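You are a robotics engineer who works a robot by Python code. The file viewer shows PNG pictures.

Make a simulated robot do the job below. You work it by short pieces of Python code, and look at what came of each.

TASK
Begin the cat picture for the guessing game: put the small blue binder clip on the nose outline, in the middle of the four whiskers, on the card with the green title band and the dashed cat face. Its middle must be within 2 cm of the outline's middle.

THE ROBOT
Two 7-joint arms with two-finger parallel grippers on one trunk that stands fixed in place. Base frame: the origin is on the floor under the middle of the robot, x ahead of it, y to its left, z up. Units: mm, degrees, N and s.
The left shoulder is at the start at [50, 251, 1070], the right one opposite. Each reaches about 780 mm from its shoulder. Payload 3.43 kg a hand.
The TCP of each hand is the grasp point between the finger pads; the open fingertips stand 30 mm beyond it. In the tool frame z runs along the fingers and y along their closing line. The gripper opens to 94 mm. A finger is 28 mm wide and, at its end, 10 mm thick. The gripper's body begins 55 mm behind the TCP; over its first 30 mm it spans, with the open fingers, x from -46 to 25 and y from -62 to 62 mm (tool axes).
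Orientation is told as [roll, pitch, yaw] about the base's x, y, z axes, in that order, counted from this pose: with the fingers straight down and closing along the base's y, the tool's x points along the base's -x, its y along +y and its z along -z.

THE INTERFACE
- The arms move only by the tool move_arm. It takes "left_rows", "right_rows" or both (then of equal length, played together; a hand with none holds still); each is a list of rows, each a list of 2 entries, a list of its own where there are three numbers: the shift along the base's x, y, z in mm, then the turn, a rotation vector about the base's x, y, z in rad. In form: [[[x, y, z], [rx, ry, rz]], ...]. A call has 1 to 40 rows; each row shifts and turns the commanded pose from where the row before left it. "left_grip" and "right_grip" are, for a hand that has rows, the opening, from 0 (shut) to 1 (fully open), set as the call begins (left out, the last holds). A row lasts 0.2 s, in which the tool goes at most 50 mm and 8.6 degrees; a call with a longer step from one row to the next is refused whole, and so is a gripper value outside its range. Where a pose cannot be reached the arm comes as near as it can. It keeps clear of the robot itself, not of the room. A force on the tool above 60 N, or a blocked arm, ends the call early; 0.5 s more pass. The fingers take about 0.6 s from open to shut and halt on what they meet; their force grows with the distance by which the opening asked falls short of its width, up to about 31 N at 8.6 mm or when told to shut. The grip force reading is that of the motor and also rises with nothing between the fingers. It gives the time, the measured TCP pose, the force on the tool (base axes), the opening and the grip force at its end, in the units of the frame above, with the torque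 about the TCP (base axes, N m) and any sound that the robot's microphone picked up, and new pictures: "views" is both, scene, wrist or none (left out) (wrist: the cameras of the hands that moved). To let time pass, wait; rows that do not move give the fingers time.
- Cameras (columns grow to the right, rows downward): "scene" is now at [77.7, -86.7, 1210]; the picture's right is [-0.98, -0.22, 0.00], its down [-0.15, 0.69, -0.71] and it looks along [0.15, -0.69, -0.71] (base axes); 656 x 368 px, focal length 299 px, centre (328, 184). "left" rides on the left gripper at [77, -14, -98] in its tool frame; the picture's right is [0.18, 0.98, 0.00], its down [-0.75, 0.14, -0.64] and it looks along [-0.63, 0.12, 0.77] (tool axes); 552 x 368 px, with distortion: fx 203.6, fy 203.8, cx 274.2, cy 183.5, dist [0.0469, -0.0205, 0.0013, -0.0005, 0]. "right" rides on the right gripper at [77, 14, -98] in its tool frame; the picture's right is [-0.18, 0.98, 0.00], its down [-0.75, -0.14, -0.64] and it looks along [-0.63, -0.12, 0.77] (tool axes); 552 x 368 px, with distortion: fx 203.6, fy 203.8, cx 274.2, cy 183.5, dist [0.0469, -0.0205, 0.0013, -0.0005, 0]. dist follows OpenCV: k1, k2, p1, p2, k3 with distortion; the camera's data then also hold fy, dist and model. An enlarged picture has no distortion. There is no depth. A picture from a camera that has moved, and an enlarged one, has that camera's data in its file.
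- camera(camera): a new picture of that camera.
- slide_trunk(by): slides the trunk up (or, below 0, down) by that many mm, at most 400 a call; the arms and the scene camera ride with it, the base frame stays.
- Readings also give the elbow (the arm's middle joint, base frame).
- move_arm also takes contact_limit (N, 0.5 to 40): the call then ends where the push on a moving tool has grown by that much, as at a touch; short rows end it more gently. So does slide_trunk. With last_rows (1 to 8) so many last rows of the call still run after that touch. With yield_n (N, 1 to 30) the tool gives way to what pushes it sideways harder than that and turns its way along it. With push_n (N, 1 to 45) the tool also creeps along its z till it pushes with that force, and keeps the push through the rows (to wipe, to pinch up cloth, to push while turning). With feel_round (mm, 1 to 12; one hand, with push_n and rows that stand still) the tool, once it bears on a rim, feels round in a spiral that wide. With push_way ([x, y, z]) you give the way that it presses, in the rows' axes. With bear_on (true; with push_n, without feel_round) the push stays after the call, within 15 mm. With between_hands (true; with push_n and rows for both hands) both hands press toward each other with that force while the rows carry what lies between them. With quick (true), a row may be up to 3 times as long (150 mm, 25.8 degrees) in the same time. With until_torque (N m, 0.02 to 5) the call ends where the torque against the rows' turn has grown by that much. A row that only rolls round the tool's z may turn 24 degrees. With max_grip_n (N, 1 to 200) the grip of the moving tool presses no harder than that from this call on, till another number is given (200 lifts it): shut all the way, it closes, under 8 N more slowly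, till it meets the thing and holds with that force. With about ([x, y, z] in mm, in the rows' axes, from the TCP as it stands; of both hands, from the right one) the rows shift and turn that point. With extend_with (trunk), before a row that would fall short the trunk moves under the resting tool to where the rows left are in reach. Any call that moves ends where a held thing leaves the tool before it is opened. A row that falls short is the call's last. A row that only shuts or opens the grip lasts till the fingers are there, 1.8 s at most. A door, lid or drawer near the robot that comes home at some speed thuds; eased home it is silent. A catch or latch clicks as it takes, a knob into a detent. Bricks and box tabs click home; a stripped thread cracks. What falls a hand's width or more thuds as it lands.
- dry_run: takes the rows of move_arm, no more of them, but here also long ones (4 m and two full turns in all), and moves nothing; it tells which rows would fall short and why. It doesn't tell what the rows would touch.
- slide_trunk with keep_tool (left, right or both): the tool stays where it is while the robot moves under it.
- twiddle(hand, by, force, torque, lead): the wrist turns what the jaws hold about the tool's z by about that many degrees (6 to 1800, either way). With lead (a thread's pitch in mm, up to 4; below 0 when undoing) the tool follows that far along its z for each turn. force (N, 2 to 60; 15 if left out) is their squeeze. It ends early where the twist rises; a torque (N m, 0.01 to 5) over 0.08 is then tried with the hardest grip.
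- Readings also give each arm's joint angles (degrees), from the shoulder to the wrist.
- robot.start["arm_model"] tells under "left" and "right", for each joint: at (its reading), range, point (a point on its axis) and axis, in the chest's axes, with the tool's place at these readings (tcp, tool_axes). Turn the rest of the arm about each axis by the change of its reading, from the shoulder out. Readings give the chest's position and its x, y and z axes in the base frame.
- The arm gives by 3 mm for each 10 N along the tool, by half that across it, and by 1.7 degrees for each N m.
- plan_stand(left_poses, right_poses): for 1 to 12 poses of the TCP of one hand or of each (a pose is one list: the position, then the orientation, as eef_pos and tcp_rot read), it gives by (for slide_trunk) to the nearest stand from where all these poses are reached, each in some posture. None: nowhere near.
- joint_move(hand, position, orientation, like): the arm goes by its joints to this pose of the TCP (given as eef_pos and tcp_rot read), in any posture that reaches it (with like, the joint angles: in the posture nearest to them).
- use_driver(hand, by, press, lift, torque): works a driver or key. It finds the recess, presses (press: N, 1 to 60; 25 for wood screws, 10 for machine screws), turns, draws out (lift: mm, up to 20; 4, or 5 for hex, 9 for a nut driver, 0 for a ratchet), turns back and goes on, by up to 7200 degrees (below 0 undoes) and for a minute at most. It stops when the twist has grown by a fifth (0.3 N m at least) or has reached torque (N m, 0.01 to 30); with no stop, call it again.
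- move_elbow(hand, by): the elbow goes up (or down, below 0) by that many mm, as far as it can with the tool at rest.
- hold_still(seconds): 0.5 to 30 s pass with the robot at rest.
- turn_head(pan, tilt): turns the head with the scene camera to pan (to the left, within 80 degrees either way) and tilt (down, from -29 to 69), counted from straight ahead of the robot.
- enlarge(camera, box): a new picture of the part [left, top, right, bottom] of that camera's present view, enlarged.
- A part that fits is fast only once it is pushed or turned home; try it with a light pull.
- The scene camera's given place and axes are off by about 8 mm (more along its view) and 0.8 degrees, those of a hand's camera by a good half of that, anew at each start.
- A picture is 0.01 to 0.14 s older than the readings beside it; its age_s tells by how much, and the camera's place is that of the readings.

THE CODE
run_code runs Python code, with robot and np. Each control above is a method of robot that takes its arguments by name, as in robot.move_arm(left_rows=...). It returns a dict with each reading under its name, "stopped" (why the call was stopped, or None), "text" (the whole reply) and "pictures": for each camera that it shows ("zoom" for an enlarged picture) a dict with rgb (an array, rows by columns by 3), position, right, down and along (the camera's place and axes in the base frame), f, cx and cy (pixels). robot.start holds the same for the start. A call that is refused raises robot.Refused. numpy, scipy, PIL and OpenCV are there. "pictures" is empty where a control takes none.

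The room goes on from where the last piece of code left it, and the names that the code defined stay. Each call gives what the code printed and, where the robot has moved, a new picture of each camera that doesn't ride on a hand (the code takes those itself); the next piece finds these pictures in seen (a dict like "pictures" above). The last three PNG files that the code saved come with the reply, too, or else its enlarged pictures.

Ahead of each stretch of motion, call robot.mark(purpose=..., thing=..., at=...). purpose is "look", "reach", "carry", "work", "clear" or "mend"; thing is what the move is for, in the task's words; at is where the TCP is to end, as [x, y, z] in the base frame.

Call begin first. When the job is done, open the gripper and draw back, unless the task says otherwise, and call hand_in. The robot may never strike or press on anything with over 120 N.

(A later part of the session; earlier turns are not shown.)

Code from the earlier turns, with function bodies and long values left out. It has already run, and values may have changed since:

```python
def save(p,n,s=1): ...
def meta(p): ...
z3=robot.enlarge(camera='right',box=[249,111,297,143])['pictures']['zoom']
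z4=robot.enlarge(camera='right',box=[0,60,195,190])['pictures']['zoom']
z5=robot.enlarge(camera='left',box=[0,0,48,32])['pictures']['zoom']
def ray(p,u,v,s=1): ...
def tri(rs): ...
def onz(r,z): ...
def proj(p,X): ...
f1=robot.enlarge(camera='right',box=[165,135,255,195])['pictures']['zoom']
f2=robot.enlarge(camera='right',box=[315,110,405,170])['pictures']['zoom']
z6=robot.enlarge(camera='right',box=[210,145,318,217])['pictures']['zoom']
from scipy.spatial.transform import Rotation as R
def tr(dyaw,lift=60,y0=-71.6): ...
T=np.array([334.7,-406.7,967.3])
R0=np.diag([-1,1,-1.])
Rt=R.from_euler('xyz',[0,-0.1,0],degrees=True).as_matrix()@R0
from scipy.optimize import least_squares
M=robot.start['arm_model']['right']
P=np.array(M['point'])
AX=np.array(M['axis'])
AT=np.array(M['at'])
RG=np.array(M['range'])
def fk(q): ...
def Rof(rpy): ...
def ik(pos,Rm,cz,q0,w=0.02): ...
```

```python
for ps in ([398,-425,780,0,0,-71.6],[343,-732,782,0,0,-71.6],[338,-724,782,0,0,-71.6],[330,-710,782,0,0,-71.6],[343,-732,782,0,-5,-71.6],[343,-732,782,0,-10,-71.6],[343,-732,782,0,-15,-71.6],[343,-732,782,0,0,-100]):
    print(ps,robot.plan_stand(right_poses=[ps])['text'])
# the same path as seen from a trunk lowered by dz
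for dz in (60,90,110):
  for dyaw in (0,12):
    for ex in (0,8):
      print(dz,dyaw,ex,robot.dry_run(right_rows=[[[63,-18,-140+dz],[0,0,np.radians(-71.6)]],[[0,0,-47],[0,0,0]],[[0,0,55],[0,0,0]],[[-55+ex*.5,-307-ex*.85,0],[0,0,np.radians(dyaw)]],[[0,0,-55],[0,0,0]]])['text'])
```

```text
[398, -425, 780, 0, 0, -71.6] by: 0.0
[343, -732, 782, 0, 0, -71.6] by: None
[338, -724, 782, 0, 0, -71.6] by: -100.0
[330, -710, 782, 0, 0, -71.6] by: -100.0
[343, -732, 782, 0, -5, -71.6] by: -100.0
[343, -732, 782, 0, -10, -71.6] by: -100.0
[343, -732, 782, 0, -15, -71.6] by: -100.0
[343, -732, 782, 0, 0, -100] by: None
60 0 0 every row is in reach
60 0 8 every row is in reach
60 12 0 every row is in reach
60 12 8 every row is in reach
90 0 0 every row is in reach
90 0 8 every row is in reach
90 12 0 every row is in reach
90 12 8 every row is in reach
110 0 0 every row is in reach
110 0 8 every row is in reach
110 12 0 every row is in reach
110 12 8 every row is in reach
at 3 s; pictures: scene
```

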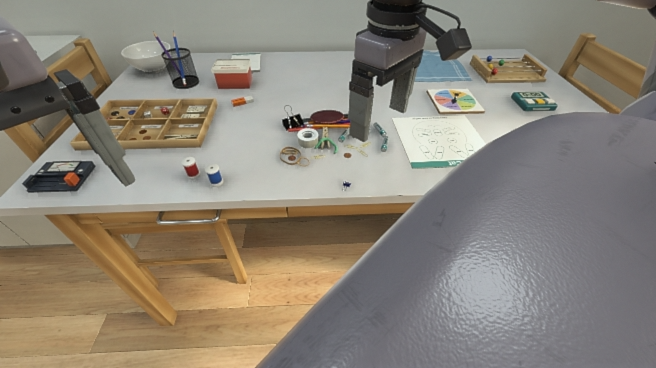

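```python
def rows_to(d,rv,n):
    s=np.linspace(0,1,n+1);s=s*s*(3-2*s);w=np.diff(s)
    return [[(np.array(d,float)*k).tolist(),(np.array(rv,float)*k).tolist()] for k in w]
hover=np.array([396.5,-422,818])
robot.mark(purpose="reach",thing="small blue binder clip",at=hover.tolist())
r=robot.slide_trunk(by=-90)
print(r['stopped'],r['right_eef_pos'],r['right_tcp_rot'],r['chest position'])
z8=robot.enlarge(camera='right',box=[235,128,295,168])['pictures']['zoom'];st8=r
pr1=robot.camera(camera='right')['pictures']['right']
rows=rows_to(hover-np.array(r['right_eef_pos']),[0,0,np.radians(-71.6)],13)
d=robot.dry_run(right_rows=rows)['text'];print(d)
if 'every row' in d:
    r=robot.move_arm(right_rows=rows,right_grip=0.42,views='wrist')
    print(r['text'])
    pr2=r['pictures']['right'];save(pr2,'pr2.png',2);st2=r
    u,v=proj(pr2,[397,-422,752])
    z9=robot.enlarge(camera='right',box=[int(u-45),int(v-25),int(u+45),int(v+35)])['pictures']['zoom'];save(z9,'z9.png',2)
save(z8,'z8.png',2)
```

```text
None [334.8, -407.0, 878.0] [0.0, -0.2, 0.0] [0.2, -0.9, 980.3]
every row is in reach
time: 7.7
left_eef_pos: [402.5, -29.6, 946.4]
left_tcp_rot: [0.0, 0.0, 0.0]
left_contact_force: [0.2, 0.2, 0.4]
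left_ft_torque: [-0.02, 0.03, -0.01]
left_finger_gap: 94.1
left_finger_force: 0.0
left_joint angles: [119.4, 2.5, -97.2, 79.2, -60.1, 90.3, -105.0]
left_elbow: [311.2, 239.2, 1122.1]
right_eef_pos: [397.0, -422.2, 816.4]
right_tcp_rot: [-0.2, 0.1, -71.5]
right_contact_force: [0.1, 0.4, 0.3]
right_ft_torque: [0.0, 0.01, 0.02]
right_finger_gap: 39.6
right_finger_force: 0.1
right_joint angles: [-28.8, 119.2, 16.0, 104.9, -68.0, 69.4, -86.2]
right_elbow: [140.0, -506.8, 1101.6]
right joints allow a turn about the tool's z of: [280.0, -90.0]
trunk travel left (down, up): [-196.0, 236.0]
chest position: [0.2, -0.9, 980.3]
chest axes: [[1.0, 0.0, 0.0001], [0.0, 1.0, 0.0], [-0.0001, 0.0, 1.0]]
head pan, tilt: [-48.1, 45.1]
at 8 s; pictures: scene, pr2.png, z9.png, z8.png
```

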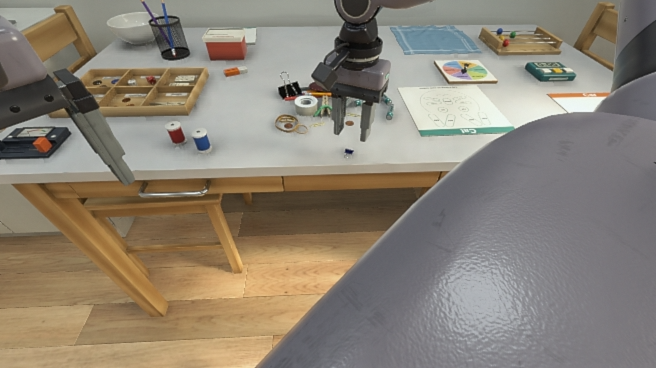

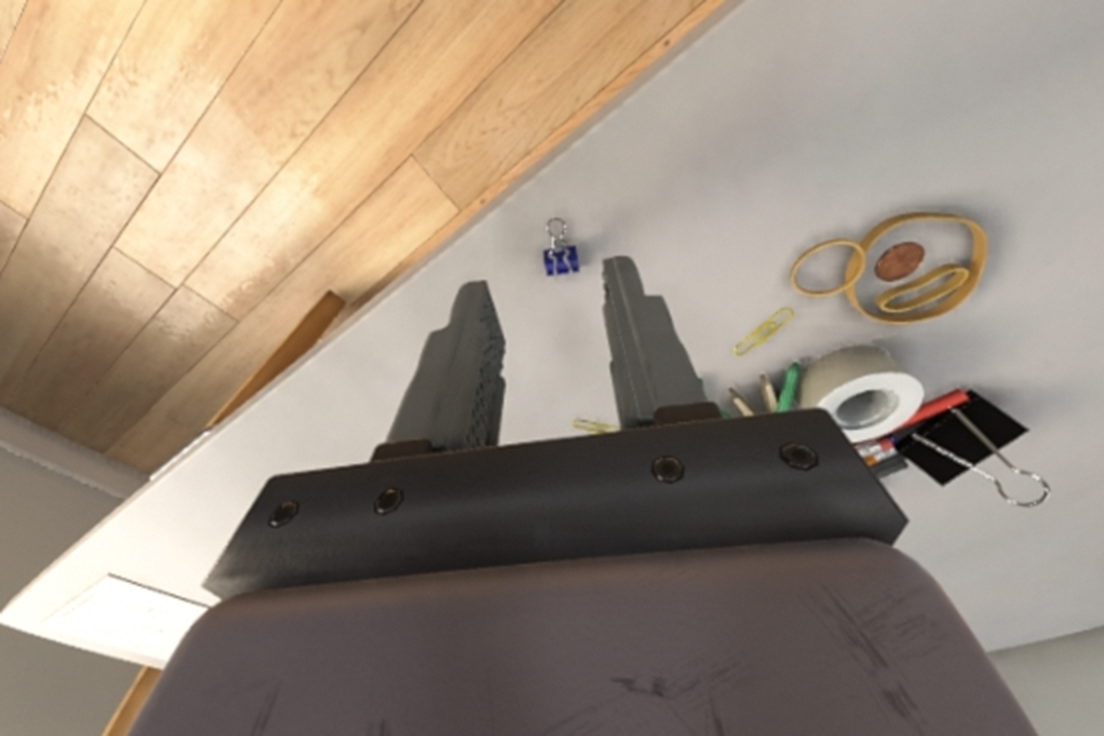

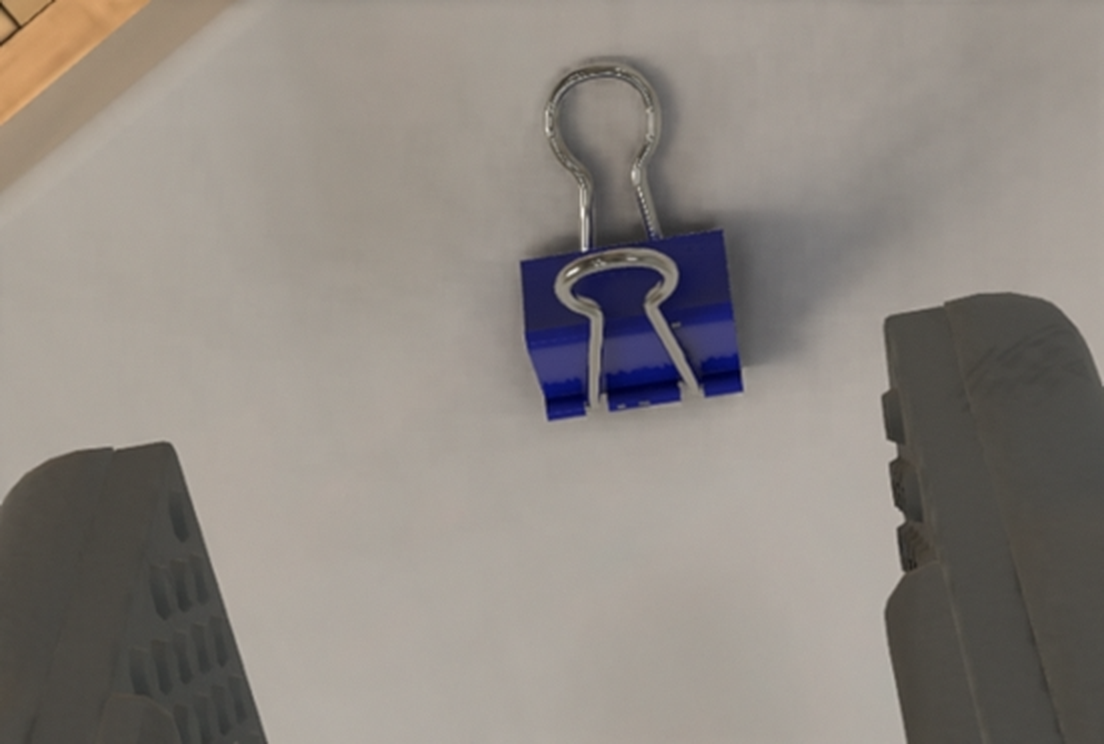

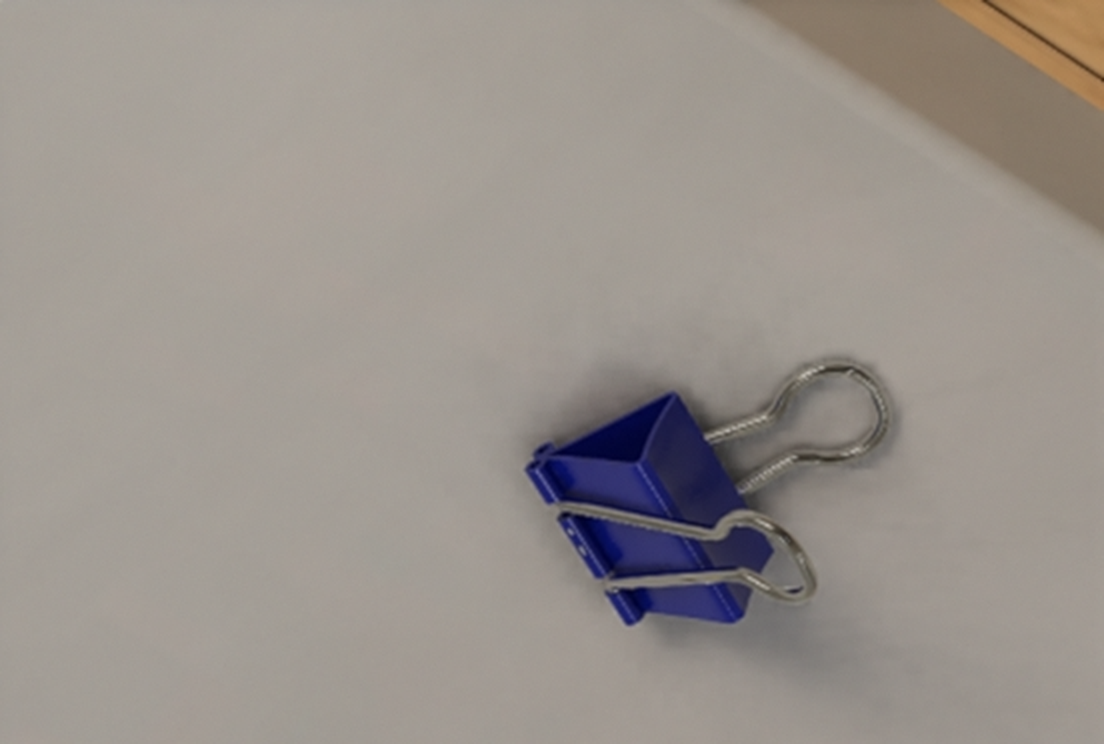

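```python
obs={'bR':[(z3,535,268),(z8,675,392),(z9,521,260),(z5,300,195)],
'bL':[(z3,636,440),(z8,774,552),(z9,723,230),(z5,472,436)],
'tR':[(z3,503,328),(z8,640,462),(z9,526,338),(z5,170,197)],
'tL':[(z3,602,503),(z8,741,620),(z9,733,308),(z5,350,445)],
'mR':[(z3,390,348),(z8,528,467),(z9,549,419),(z5,143,217)],
'mL':[(z3,491,520),(z8,629,625),(z9,743,390),(z5,322,460)],
'loop':[(z3,695,292),(z8,835,411),(z9,601,120),(z5,500,303)]}
for k,o in obs.items():
    print(k,tri([ray(*a,2) for a in o[:3]]),tri([ray(*a,2) for a in o[:2]]))
print('coin',tri([ray(z6,857,484,2),ray(pr2,899,261,2)]))
print('pclip',tri([ray(z6,604,360,2),ray(pr2,764,331,2)]))
T=np.array(st2['right_eef_pos']);Rt=Rof(st2['right_tcp_rot'])
for uv in [(173,441),(884,316)]:
    o,d=ray(z9,*uv,2);o=Rt.T@(o-T);d=Rt.T@d
    print((o+d*(30-o[2])/d[2]).round(1))
zc=robot.enlarge(camera='scene',box=[390,50,620,180])['pictures']['zoom'];save(zc,'zc.png',2)
zd=robot.enlarge(camera='scene',box=[300,115,400,171])['pictures']['zoom'];save(zd,'zd.png',2)
ze=robot.enlarge(camera='right',box=[360,95,495,185])['pictures']['zoom'];save(ze,'ze.png',2)
```

```text
bR (array([ 394. , -422.4,  740.9]), [0.6, 1.0, 0.5]) (array([ 398.7, -423.2,  731.1]), [0.3, 0.3])
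bL (array([ 408.2, -417.6,  741.8]), [0.5, 0.9, 0.6]) (array([ 412.5, -418.1,  733.5]), [0.2, 0.2])
tR (array([ 394.8, -424.9,  748.4]), [0.5, 0.9, 0.5]) (array([ 399.4, -425.8,  739.2]), [0.2, 0.2])
tL (array([ 409.1, -420.3,  748.8]), [0.6, 1.0, 0.5]) (array([ 414.4, -421.1,  739.3]), [0.3, 0.3])
mR (array([ 397.6, -434. ,  742.1]), [0.5, 1.1, 0.7]) (array([ 402.3, -435.1,  732.4]), [0.2, 0.2])
mL (array([ 411.8, -429.3,  743. ]), [0.5, 1.0, 0.6]) (array([ 416.7, -430.2,  734.1]), [0.2, 0.2])
loop (array([ 398.3, -411.4,  740. ]), [0.6, 1.1, 0.6]) (array([ 403.4, -411.8,  729.7]), [0.3, 0.3])
coin (array([ 555.2, -406.7,  741. ]), [0.9, 0.9])
pclip (array([ 515. , -452.6,  738.5]), [0.5, 0.5])
[ 12.8 -20.1  30. ]
[12.9 20.7 30. ]
at 8 s; pictures: zc.png, zd.png, ze.png
```

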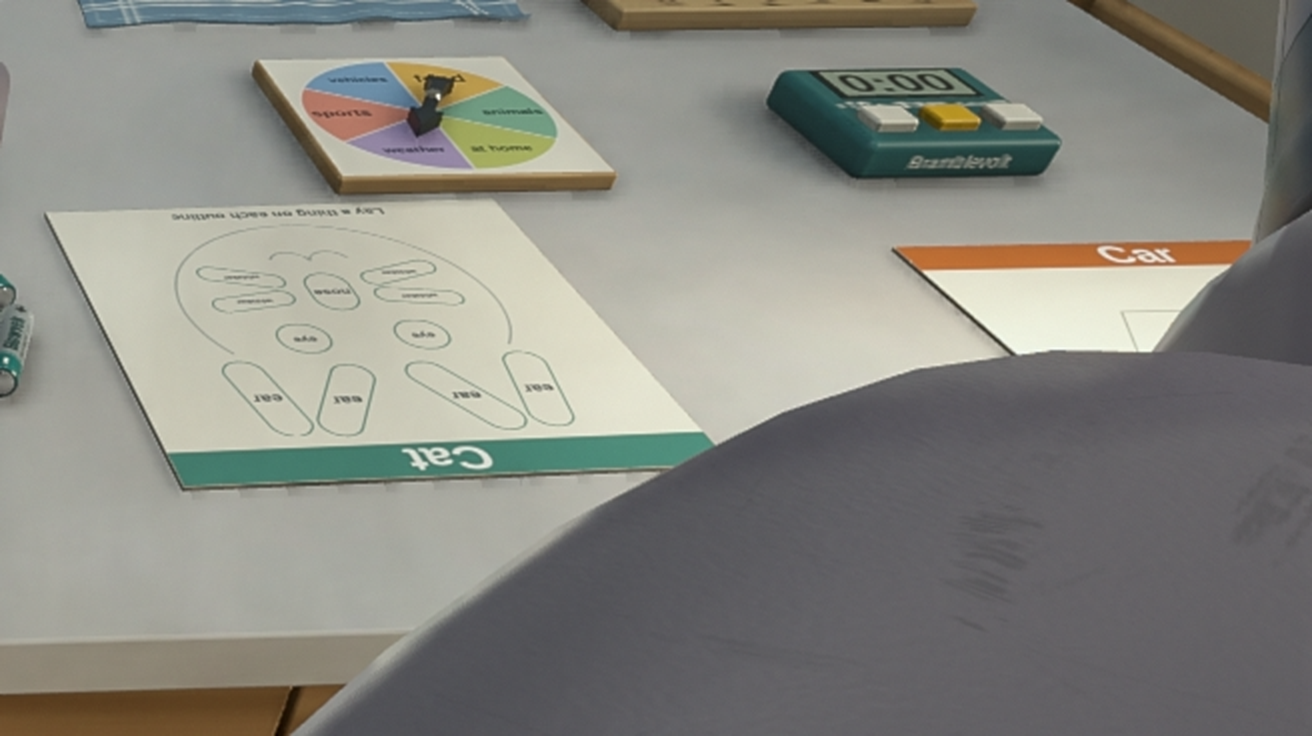

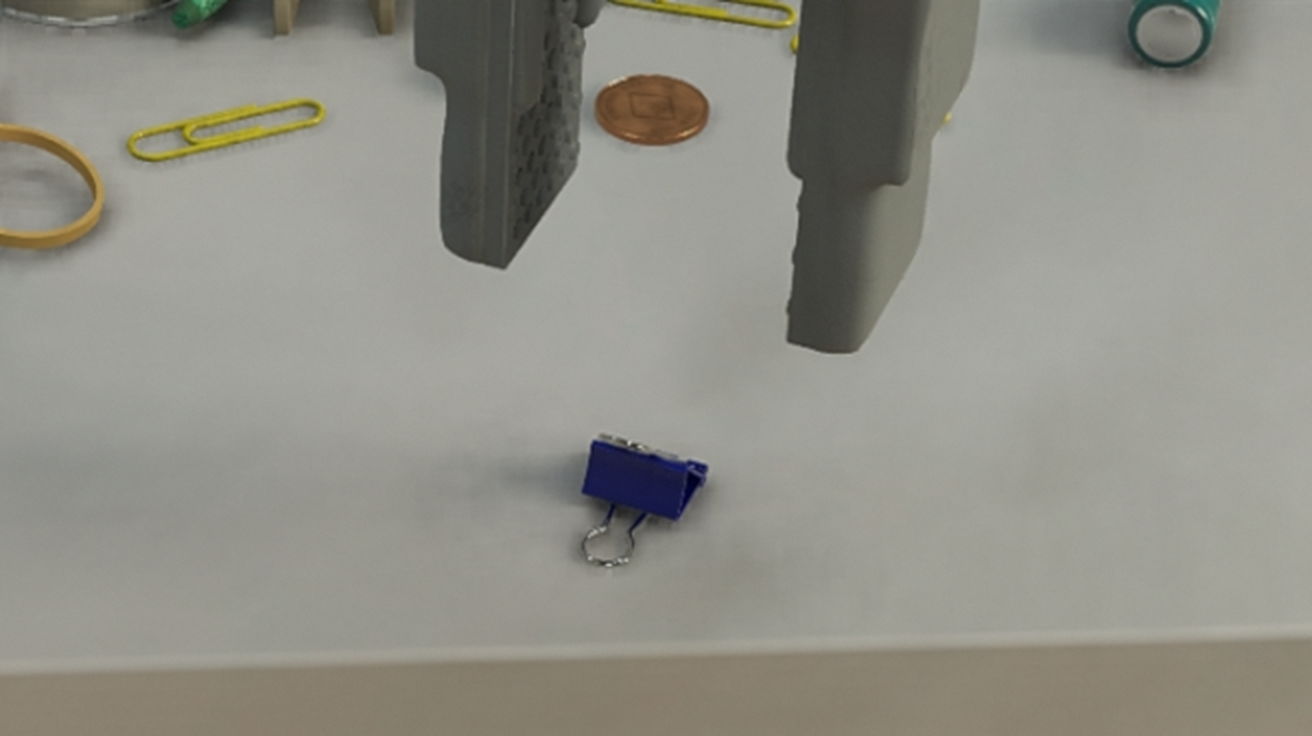

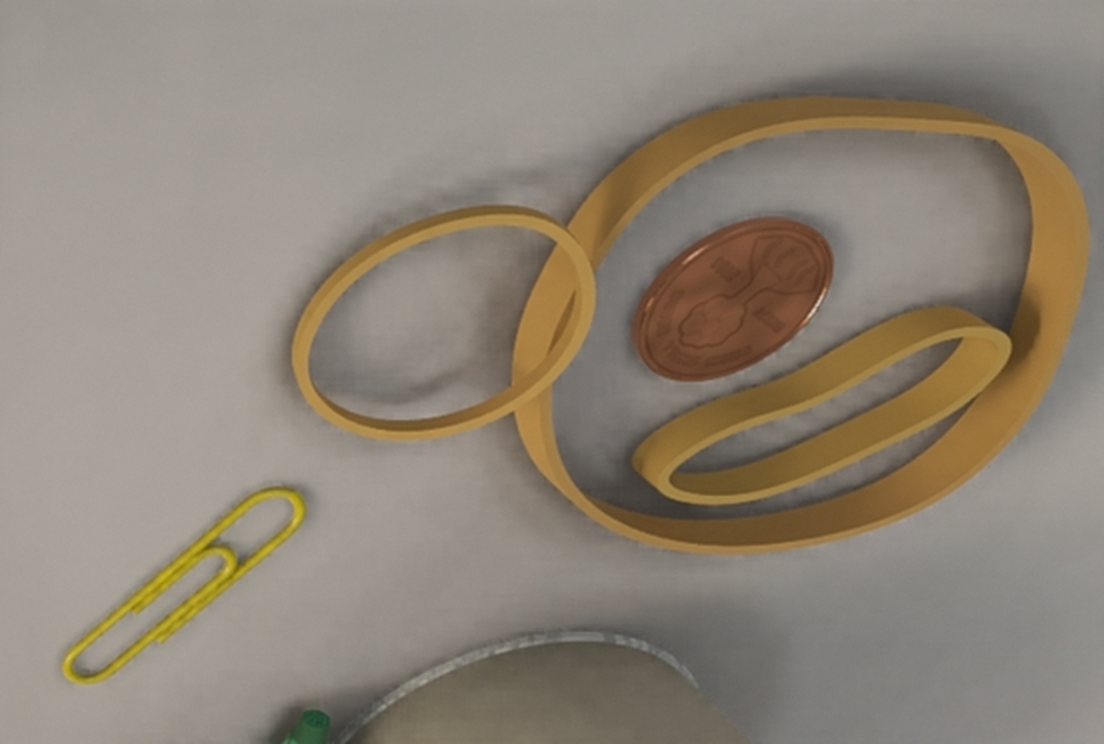

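```python
robot.mark(purpose="reach",thing="small blue binder clip",at=[402,-423,771.3])
rows=[[[2.0,-0.4,-5],[0,0,0]],[[2.0,-0.4,-7],[0,0,0]],[[1.2,-0.2,-8],[0,0,0]],[[0,0,-8],[0,0,0]],[[0,0,-7],[0,0,0]],[[0,0,-4],[0,0,0]],[[0,0,-3],[0,0,0]],[[0,0,-2],[0,0,0]],[[0,0,-1.3],[0,0,0]]]
r=robot.move_arm(right_rows=rows,contact_limit=4,views='wrist');st3=r
print(r['stopped']);print('\n'.join(l for l in r['text'].split('\n') if not l.startswith('left')))
pr3=r['pictures']['right']
z10=robot.enlarge(camera='right',box=[225,115,330,185])['pictures']['zoom'];save(z10,'z10.png',2)
z11=robot.enlarge(camera='scene',box=[318,134,380,169])['pictures']['zoom'];save(z11,'z11.png',2)
```

```text
None
time: 10.2
right_eef_pos: [401.6, -422.9, 773.0]
right_tcp_rot: [-0.2, 0.1, -71.4]
right_contact_force: [0.6, 0.4, 0.4]
right_ft_torque: [-0.01, 0.02, 0.0]
right_finger_gap: 39.6
right_finger_force: 0.0
right_joint angles: [-37.0, 120.0, 16.3, 104.0, -70.3, 62.2, -85.6]
right_elbow: [156.5, -505.3, 1090.9]
right joints allow a turn about the tool's z of: [280.0, -90.0]
trunk travel left (down, up): [-196.0, 236.0]
chest position: [0.2, -0.9, 980.3]
chest axes: [[1.0, 0.0, 0.0], [0.0, 1.0, 0.0], [0.0, 0.0, 1.0]]
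head pan, tilt: [-48.1, 45.1]
at 10 s; pictures: scene, z10.png, z11.png
```

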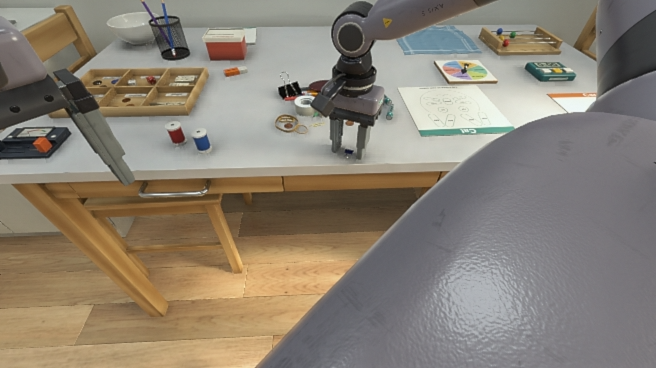

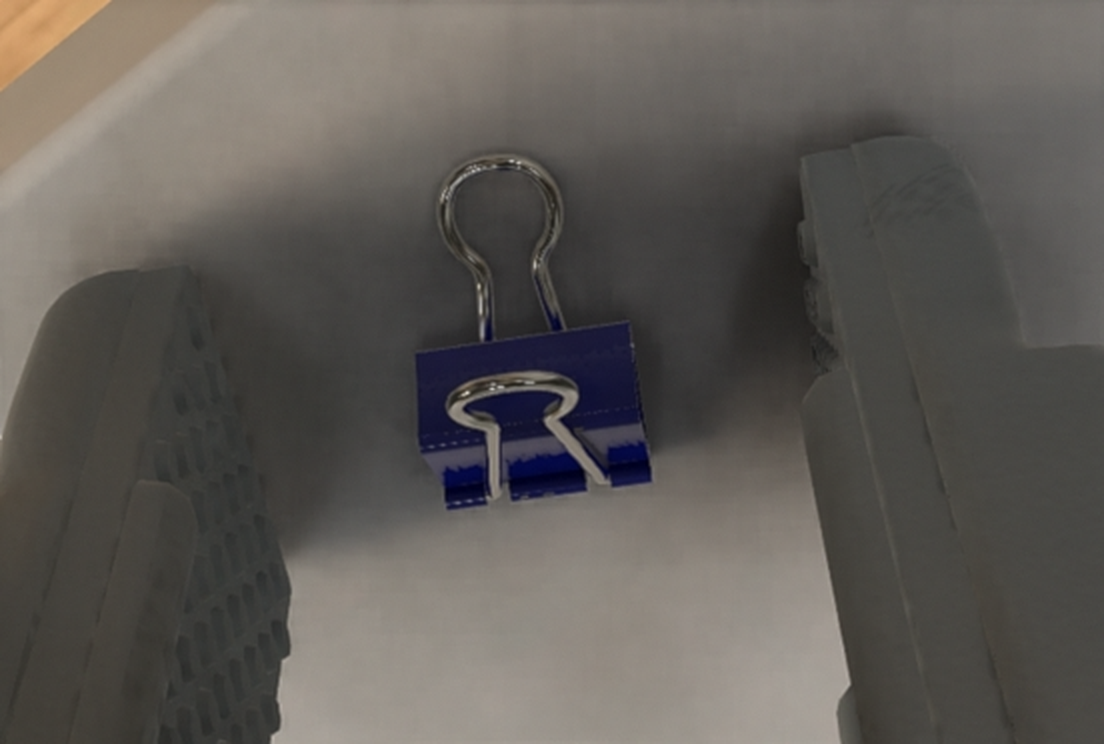

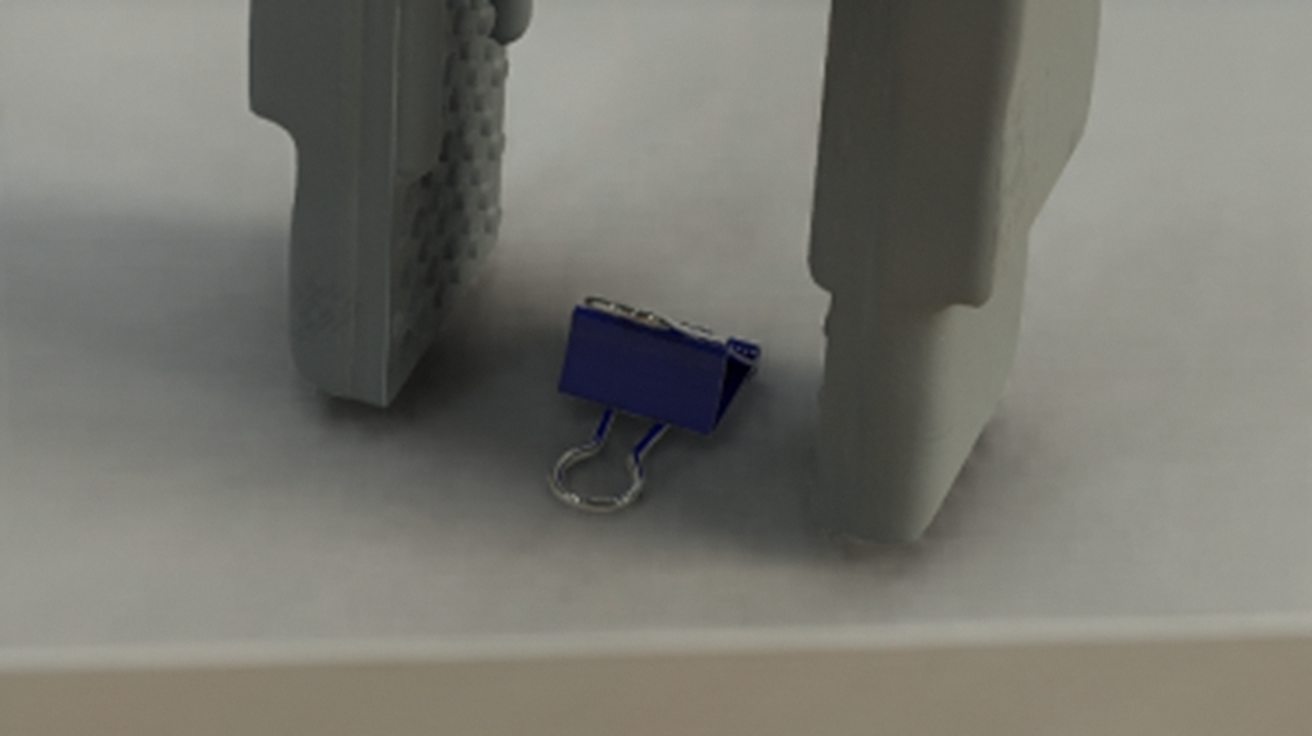

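```python
print('tip+',tri([ray(z10,801,156,2),ray(z11,387,407,2)]))
print('tip-',tri([ray(z10,189,265,2),ray(z11,815,528,2)]))
print('bR',tri([ray(z10,416,352,2),ray(z11,711,433,2)]))
print('bL',tri([ray(z10,630,321,2),ray(z11,559,391,2)]))
print('tR',tri([ray(z10,419,443,2),ray(z11,728,345,2)]))
print('tL',tri([ray(z10,642,412,2),ray(z11,575,306,2)]))
print('loop',tri([ray(z10,500,213,2),ray(z11,596,477,2)]))
new={'bR':(416,352),'bL':(630,321),'tR':(419,443),'tL':(642,412),'mR':(447,509),'mL':(651,480),'loop':(500,213)}
for k,o in obs.items():
    print(k,tri([ray(*a,2) for a in o[:3]]+[ray(z10,*new[k],2)]))
```

```text
tip+ (array([ 410.2, -403.7,  752.5]), [8.0, 8.0])
tip- (array([ 374.7, -423.8,  741.9]), [8.6, 8.6])
bR (array([ 390.5, -428. ,  742.1]), [8.6, 8.6])
bL (array([ 403.8, -421.2,  745.2]), [8.5, 8.5])
tR (array([ 391.6, -431.2,  749.4]), [8.9, 8.9])
tL (array([ 405. , -424.5,  752.1]), [8.7, 8.7])
loop (array([ 394.2, -415.2,  743.9]), [8.4, 8.4])
bR (array([ 394.5, -422.4,  739. ]), [0.8, 0.5, 1.3, 1.3])
bL (array([ 408.9, -417.6,  739.7]), [0.7, 0.4, 1.4, 1.4])
tR (array([ 395.3, -424.9,  746.6]), [0.8, 0.4, 1.3, 1.3])
tL (array([ 409.8, -420.4,  746.7]), [0.9, 0.5, 1.4, 1.3])
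mR (array([ 398.1, -434.1,  740.3]), [0.7, 0.6, 1.4, 1.1])
mL (array([ 412.5, -429.4,  741. ]), [0.8, 0.4, 1.4, 1.4])
loop (array([ 398.9, -411.4,  738.2]), [0.8, 0.6, 1.4, 1.2])
at 10 s; pictures: none, as the robot has not moved
```

```python
def show(r):
    print(r['stopped']);print('\n'.join(l for l in r['text'].split('\n') if not l.startswith('left') and not l.startswith('chest a')))
Z=[[0,0,0],[0,0,0]]
robot.mark(purpose="reach",thing="small blue binder clip",at=[401.6,-422.9,770.7])
r=robot.move_arm(right_rows=[[[0,0,-2.2],[0,0,0]]]+[Z]*5,right_grip=0,max_grip_n=12);st4=r
show(r)
z12=robot.enlarge(camera='right',box=[225,115,330,185])['pictures']['zoom'];save(z12,'z12.png',2)
z13=robot.enlarge(camera='scene',box=[318,134,380,169])['pictures']['zoom'];save(z13,'z13.png',2)
```

```text
None
time: 11.8
right_eef_pos: [400.6, -423.2, 770.2]
right_tcp_rot: [-0.1, 0.0, -71.4]
right_contact_force: [0.2, -0.1, 0.0]
right_mean force: [-0.32, -0.02, 1.56]
right_ft_torque: [-0.03, -0.02, 0.01]
right_finger_gap: 14.5
right_finger_force: 10.6
right_joint angles: [-37.1, 119.9, 16.1, 104.1, -70.7, 61.8, -85.6]
right_elbow: [156.7, -507.0, 1088.7]
right joints allow a turn about the tool's z of: [280.0, -90.0]
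trunk travel left (down, up): [-196.0, 236.0]
chest position: [0.2, -0.9, 980.3]
head pan, tilt: [-48.1, 45.1]
at 12 s; pictures: scene, z12.png, z13.png
```

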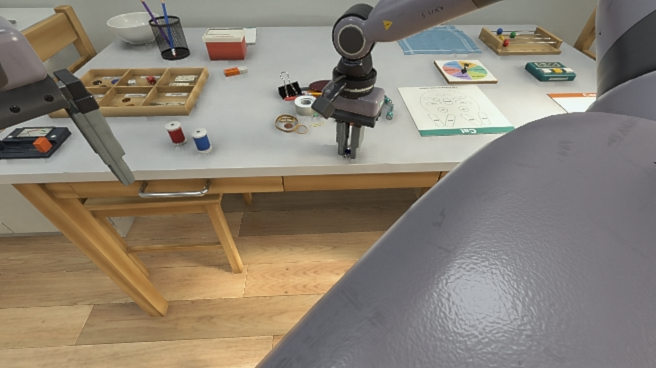

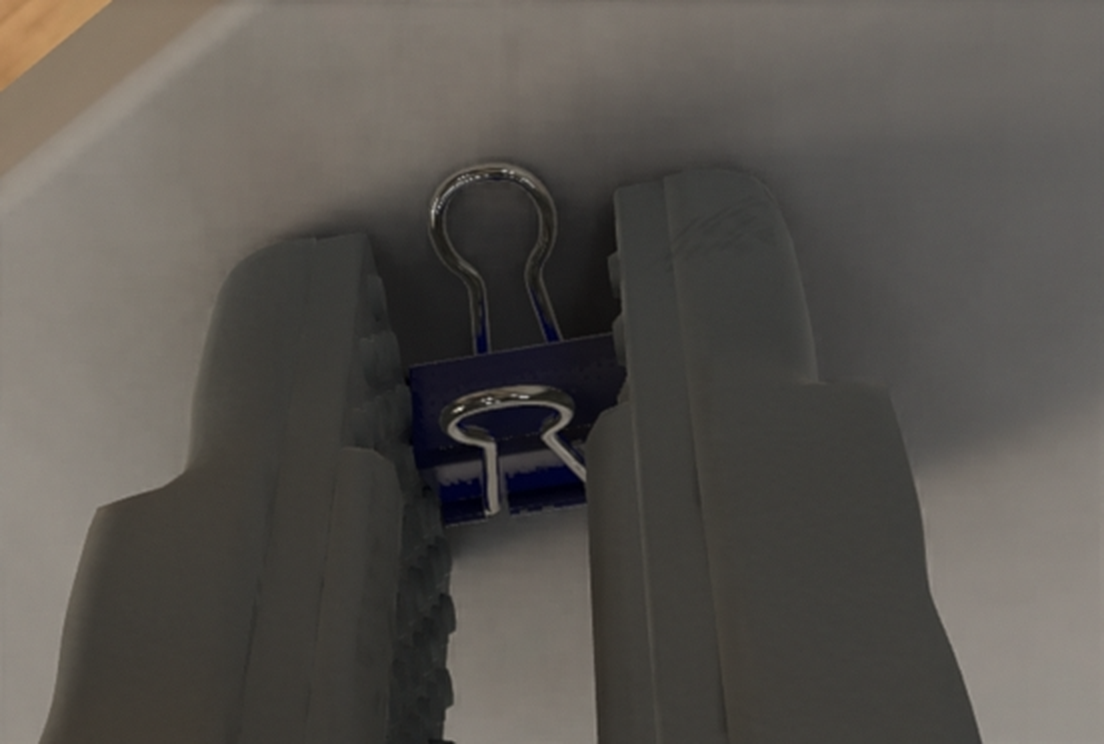

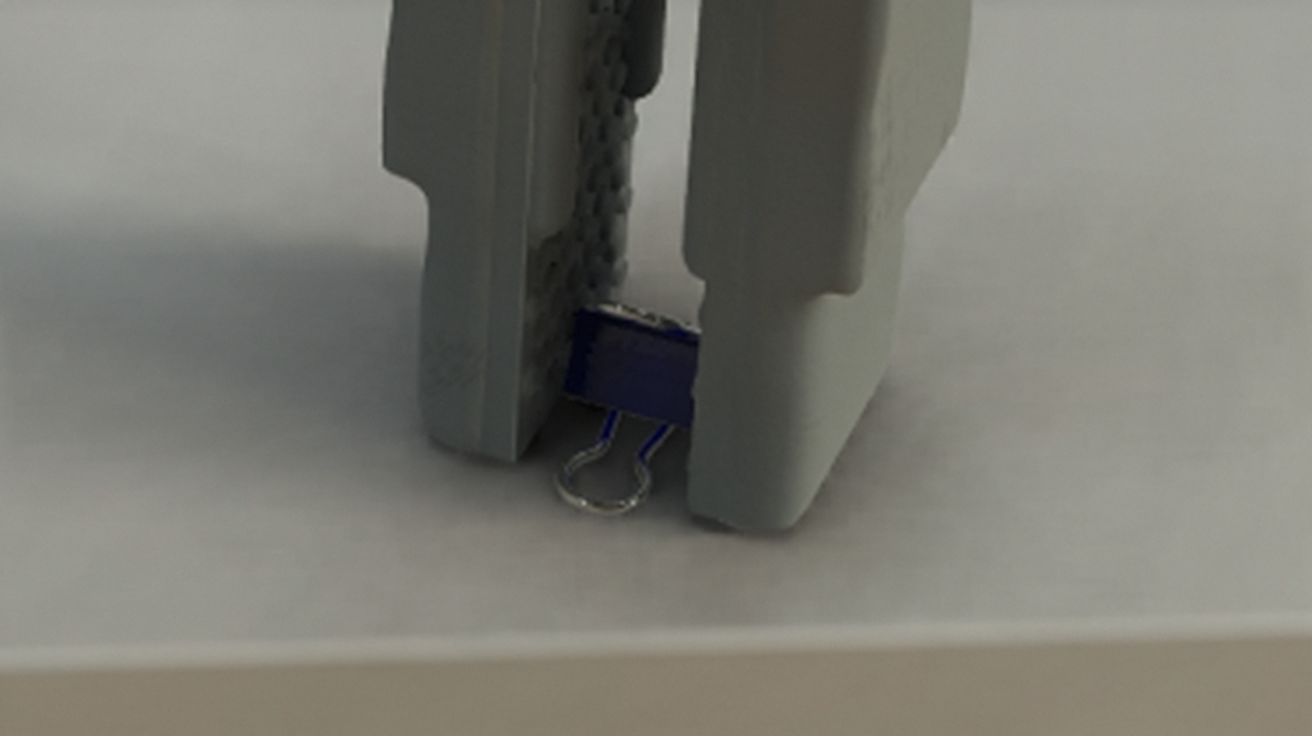

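```python
p0=np.array(st4['right_eef_pos']);p3=np.array([349.5,-735,798.])
ctrl=np.array([p0,p0+[0,0,45],p0+[0,0,75],p3+[0,0,45],p3])
from math import comb
n=18
t=np.linspace(0,1,n+1);t=0.35*t+0.65*t*t*(3-2*t)
path=np.array([sum(comb(4,i)*s**i*(1-s)**(4-i)*ctrl[i] for i in range(5)) for s in t])
frac=(path[:,1]-p0[1])/(p3[1]-p0[1])
rows=[[d.tolist(),[0,0,float(np.radians(12)*f)]] for d,f in zip(np.diff(path,axis=0),np.diff(frac))]
print(path.round(0),np.linalg.norm(np.diff(path,axis=0),axis=1).max())
d=robot.dry_run(right_rows=rows+[[[2,-4,-28],[0,0,0]]])['text'];print(d)
if 'every row' in d:
    robot.mark(purpose="carry",thing="small blue binder clip to the nose outline on the cat card",at=p3.tolist())
    r=robot.move_arm(right_rows=rows,views='wrist');st5=r
    show(r)
    pr5=r['pictures']['right'];save(pr5,'pr5.png',2)
    z14=robot.enlarge(camera='right',box=[195,75,360,185])['pictures']['zoom'];save(z14,'z14.png',2)
    z15=robot.enlarge(camera='scene',box=[395,65,505,127])['pictures']['zoom'];save(z15,'z15.png',2)
```

```text
[[ 401. -423.  770.]
 [ 401. -423.  775.]
 [ 401. -423.  781.]
 [ 400. -425.  788.]
 [ 400. -428.  796.]
 [ 399. -434.  805.]
 [ 397. -446.  813.]
 [ 394. -464.  820.]
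 [ 390. -489.  825.]
 [ 385. -521.  830.]
 [ 379. -557.  832.]
 [ 372. -596.  832.]
 [ 366. -635.  829.]
 [ 360. -669.  826.]
 [ 356. -697.  820.]
 [ 353. -717.  814.]
 [ 351. -729.  808.]
 [ 350. -734.  802.]
 [ 350. -735.  798.]] 39.52926687016737
every row is in reach
None
time: 15.8
right_eef_pos: [350.8, -736.3, 798.1]
right_tcp_rot: [0.0, 0.1, -59.8]
right_contact_force: [1.0, -0.5, 0.8]
right_ft_torque: [0.02, 0.03, 0.02]
right_finger_gap: 14.6
right_finger_force: 11.0
right_joint angles: [-57.3, 111.7, 21.2, 34.7, -51.8, 79.8, -164.4]
right_elbow: [154.9, -524.3, 1029.0]
right joints allow a turn about the tool's z of: [350.0, -10.0]
trunk travel left (down, up): [-196.0, 236.0]
chest position: [0.2, -0.9, 980.3]
head pan, tilt: [-48.1, 45.1]
at 16 s; pictures: scene, pr5.png, z14.png, z15.png
```

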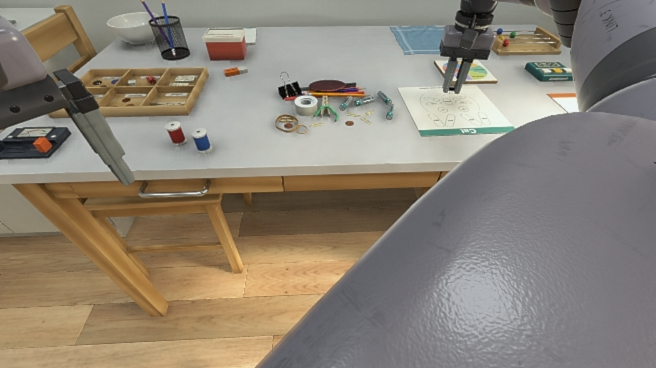

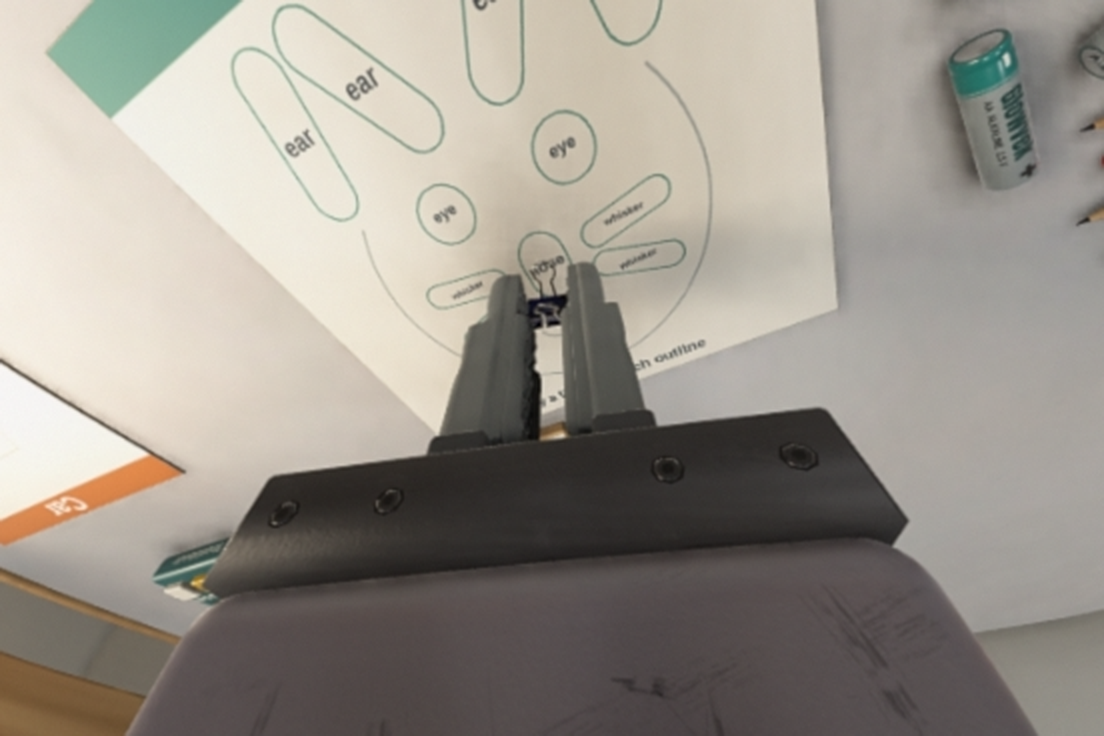

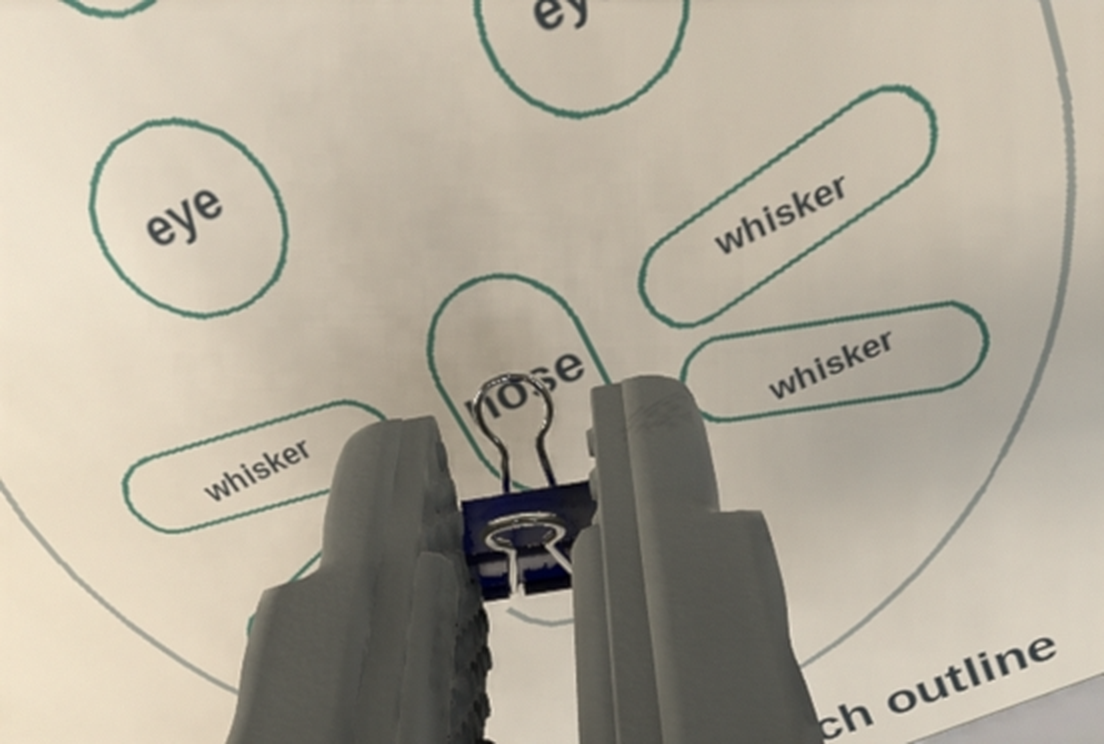

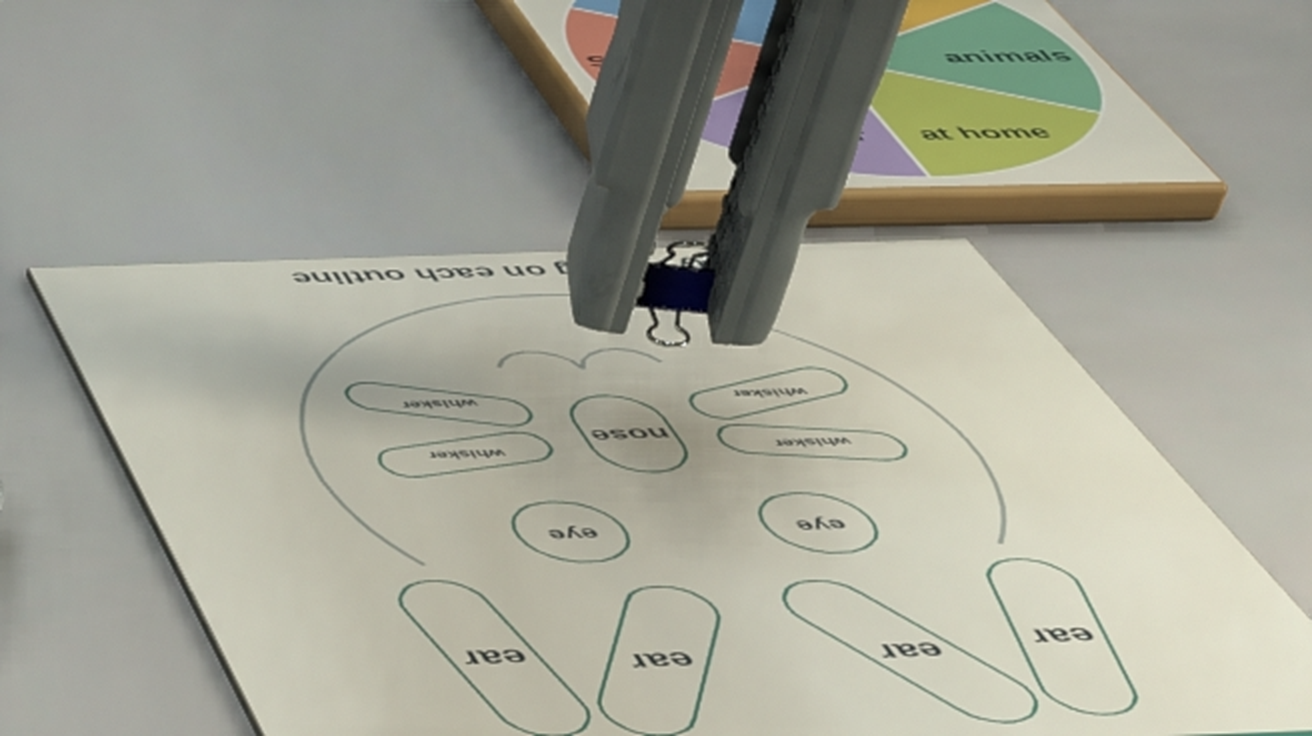

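```python
print('nose',tri([ray(z14,526,387,2),ray(z4,491,402,2)]),onz(ray(z14,526,387,2),740))
print('eye',tri([ray(z14,187,218,2),ray(z4,394,255,2)]))
zc_=798.1-31
lp=onz(ray(z14,510,375,2),zc_);m=onz(ray(z14,540,592,2),zc_+2.5);b=onz(ray(z14,525,491,2),zc_+1)
print(lp,m,b,(lp+m)/2)
print(robot.dry_run(right_rows=[[[-1,0,-28],[0,0,0]],[[0,0,40],[0,0,0]],[[-10,90,70],[0,0,0]]])['text'])
```

```text
nose (array([ 348.5, -731.8,  744.1]), [0.1, 0.1]) [ 349.  -733.7  740. ]
eye (array([ 306. , -725.7,  743.4]), [0.1, 0.1])
[ 342.8 -720.6  767.1] [ 354.1 -743.   769.6] [ 348.5 -732.2  768.1] [ 348.45 -731.8   768.35]
every row is in reach
at 16 s; pictures: scene
```

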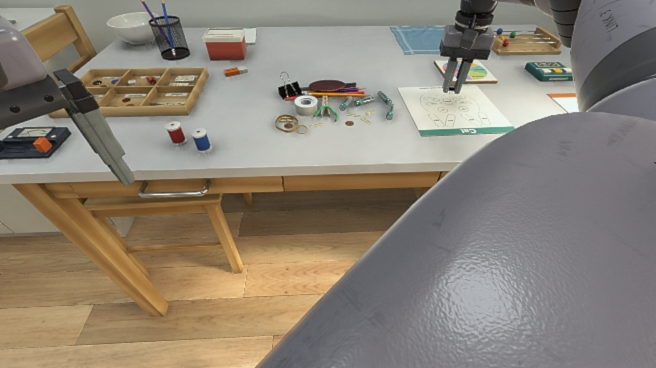

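```python
robot.mark(purpose="carry",thing="small blue binder clip onto the nose outline",at=[350.8,-736.3,771.5])
rows=[[[0,0,-d],[0,0,0]] for d in (5,5,5,4,3,2,1.2,1,0.8)]
r=robot.move_arm(right_rows=rows,contact_limit=3);st6=r
show(r)
z16=robot.enlarge(camera='right',box=[225,115,330,185])['pictures']['zoom'];save(z16,'z16.png',2)
z17=robot.enlarge(camera='scene',box=[418,80,480,115])['pictures']['zoom'];save(z17,'z17.png',2)
```

```text
None
time: 18.1
right_eef_pos: [350.0, -734.4, 771.0]
right_tcp_rot: [0.0, 0.0, -59.4]
right_contact_force: [0.8, -0.1, 2.0]
right_ft_torque: [-0.01, -0.01, -0.03]
right_finger_gap: 14.6
right_finger_force: 11.3
right_joint angles: [-61.8, 111.2, 22.1, 35.5, -49.7, 76.2, -164.9]
right_elbow: [159.8, -529.0, 1018.9]
right joints allow a turn about the tool's z of: [350.0, -10.0]
trunk travel left (down, up): [-196.0, 236.0]
chest position: [0.1, -0.7, 980.4]
head pan, tilt: [-48.1, 45.1]
at 18 s; pictures: scene, z16.png, z17.png
```

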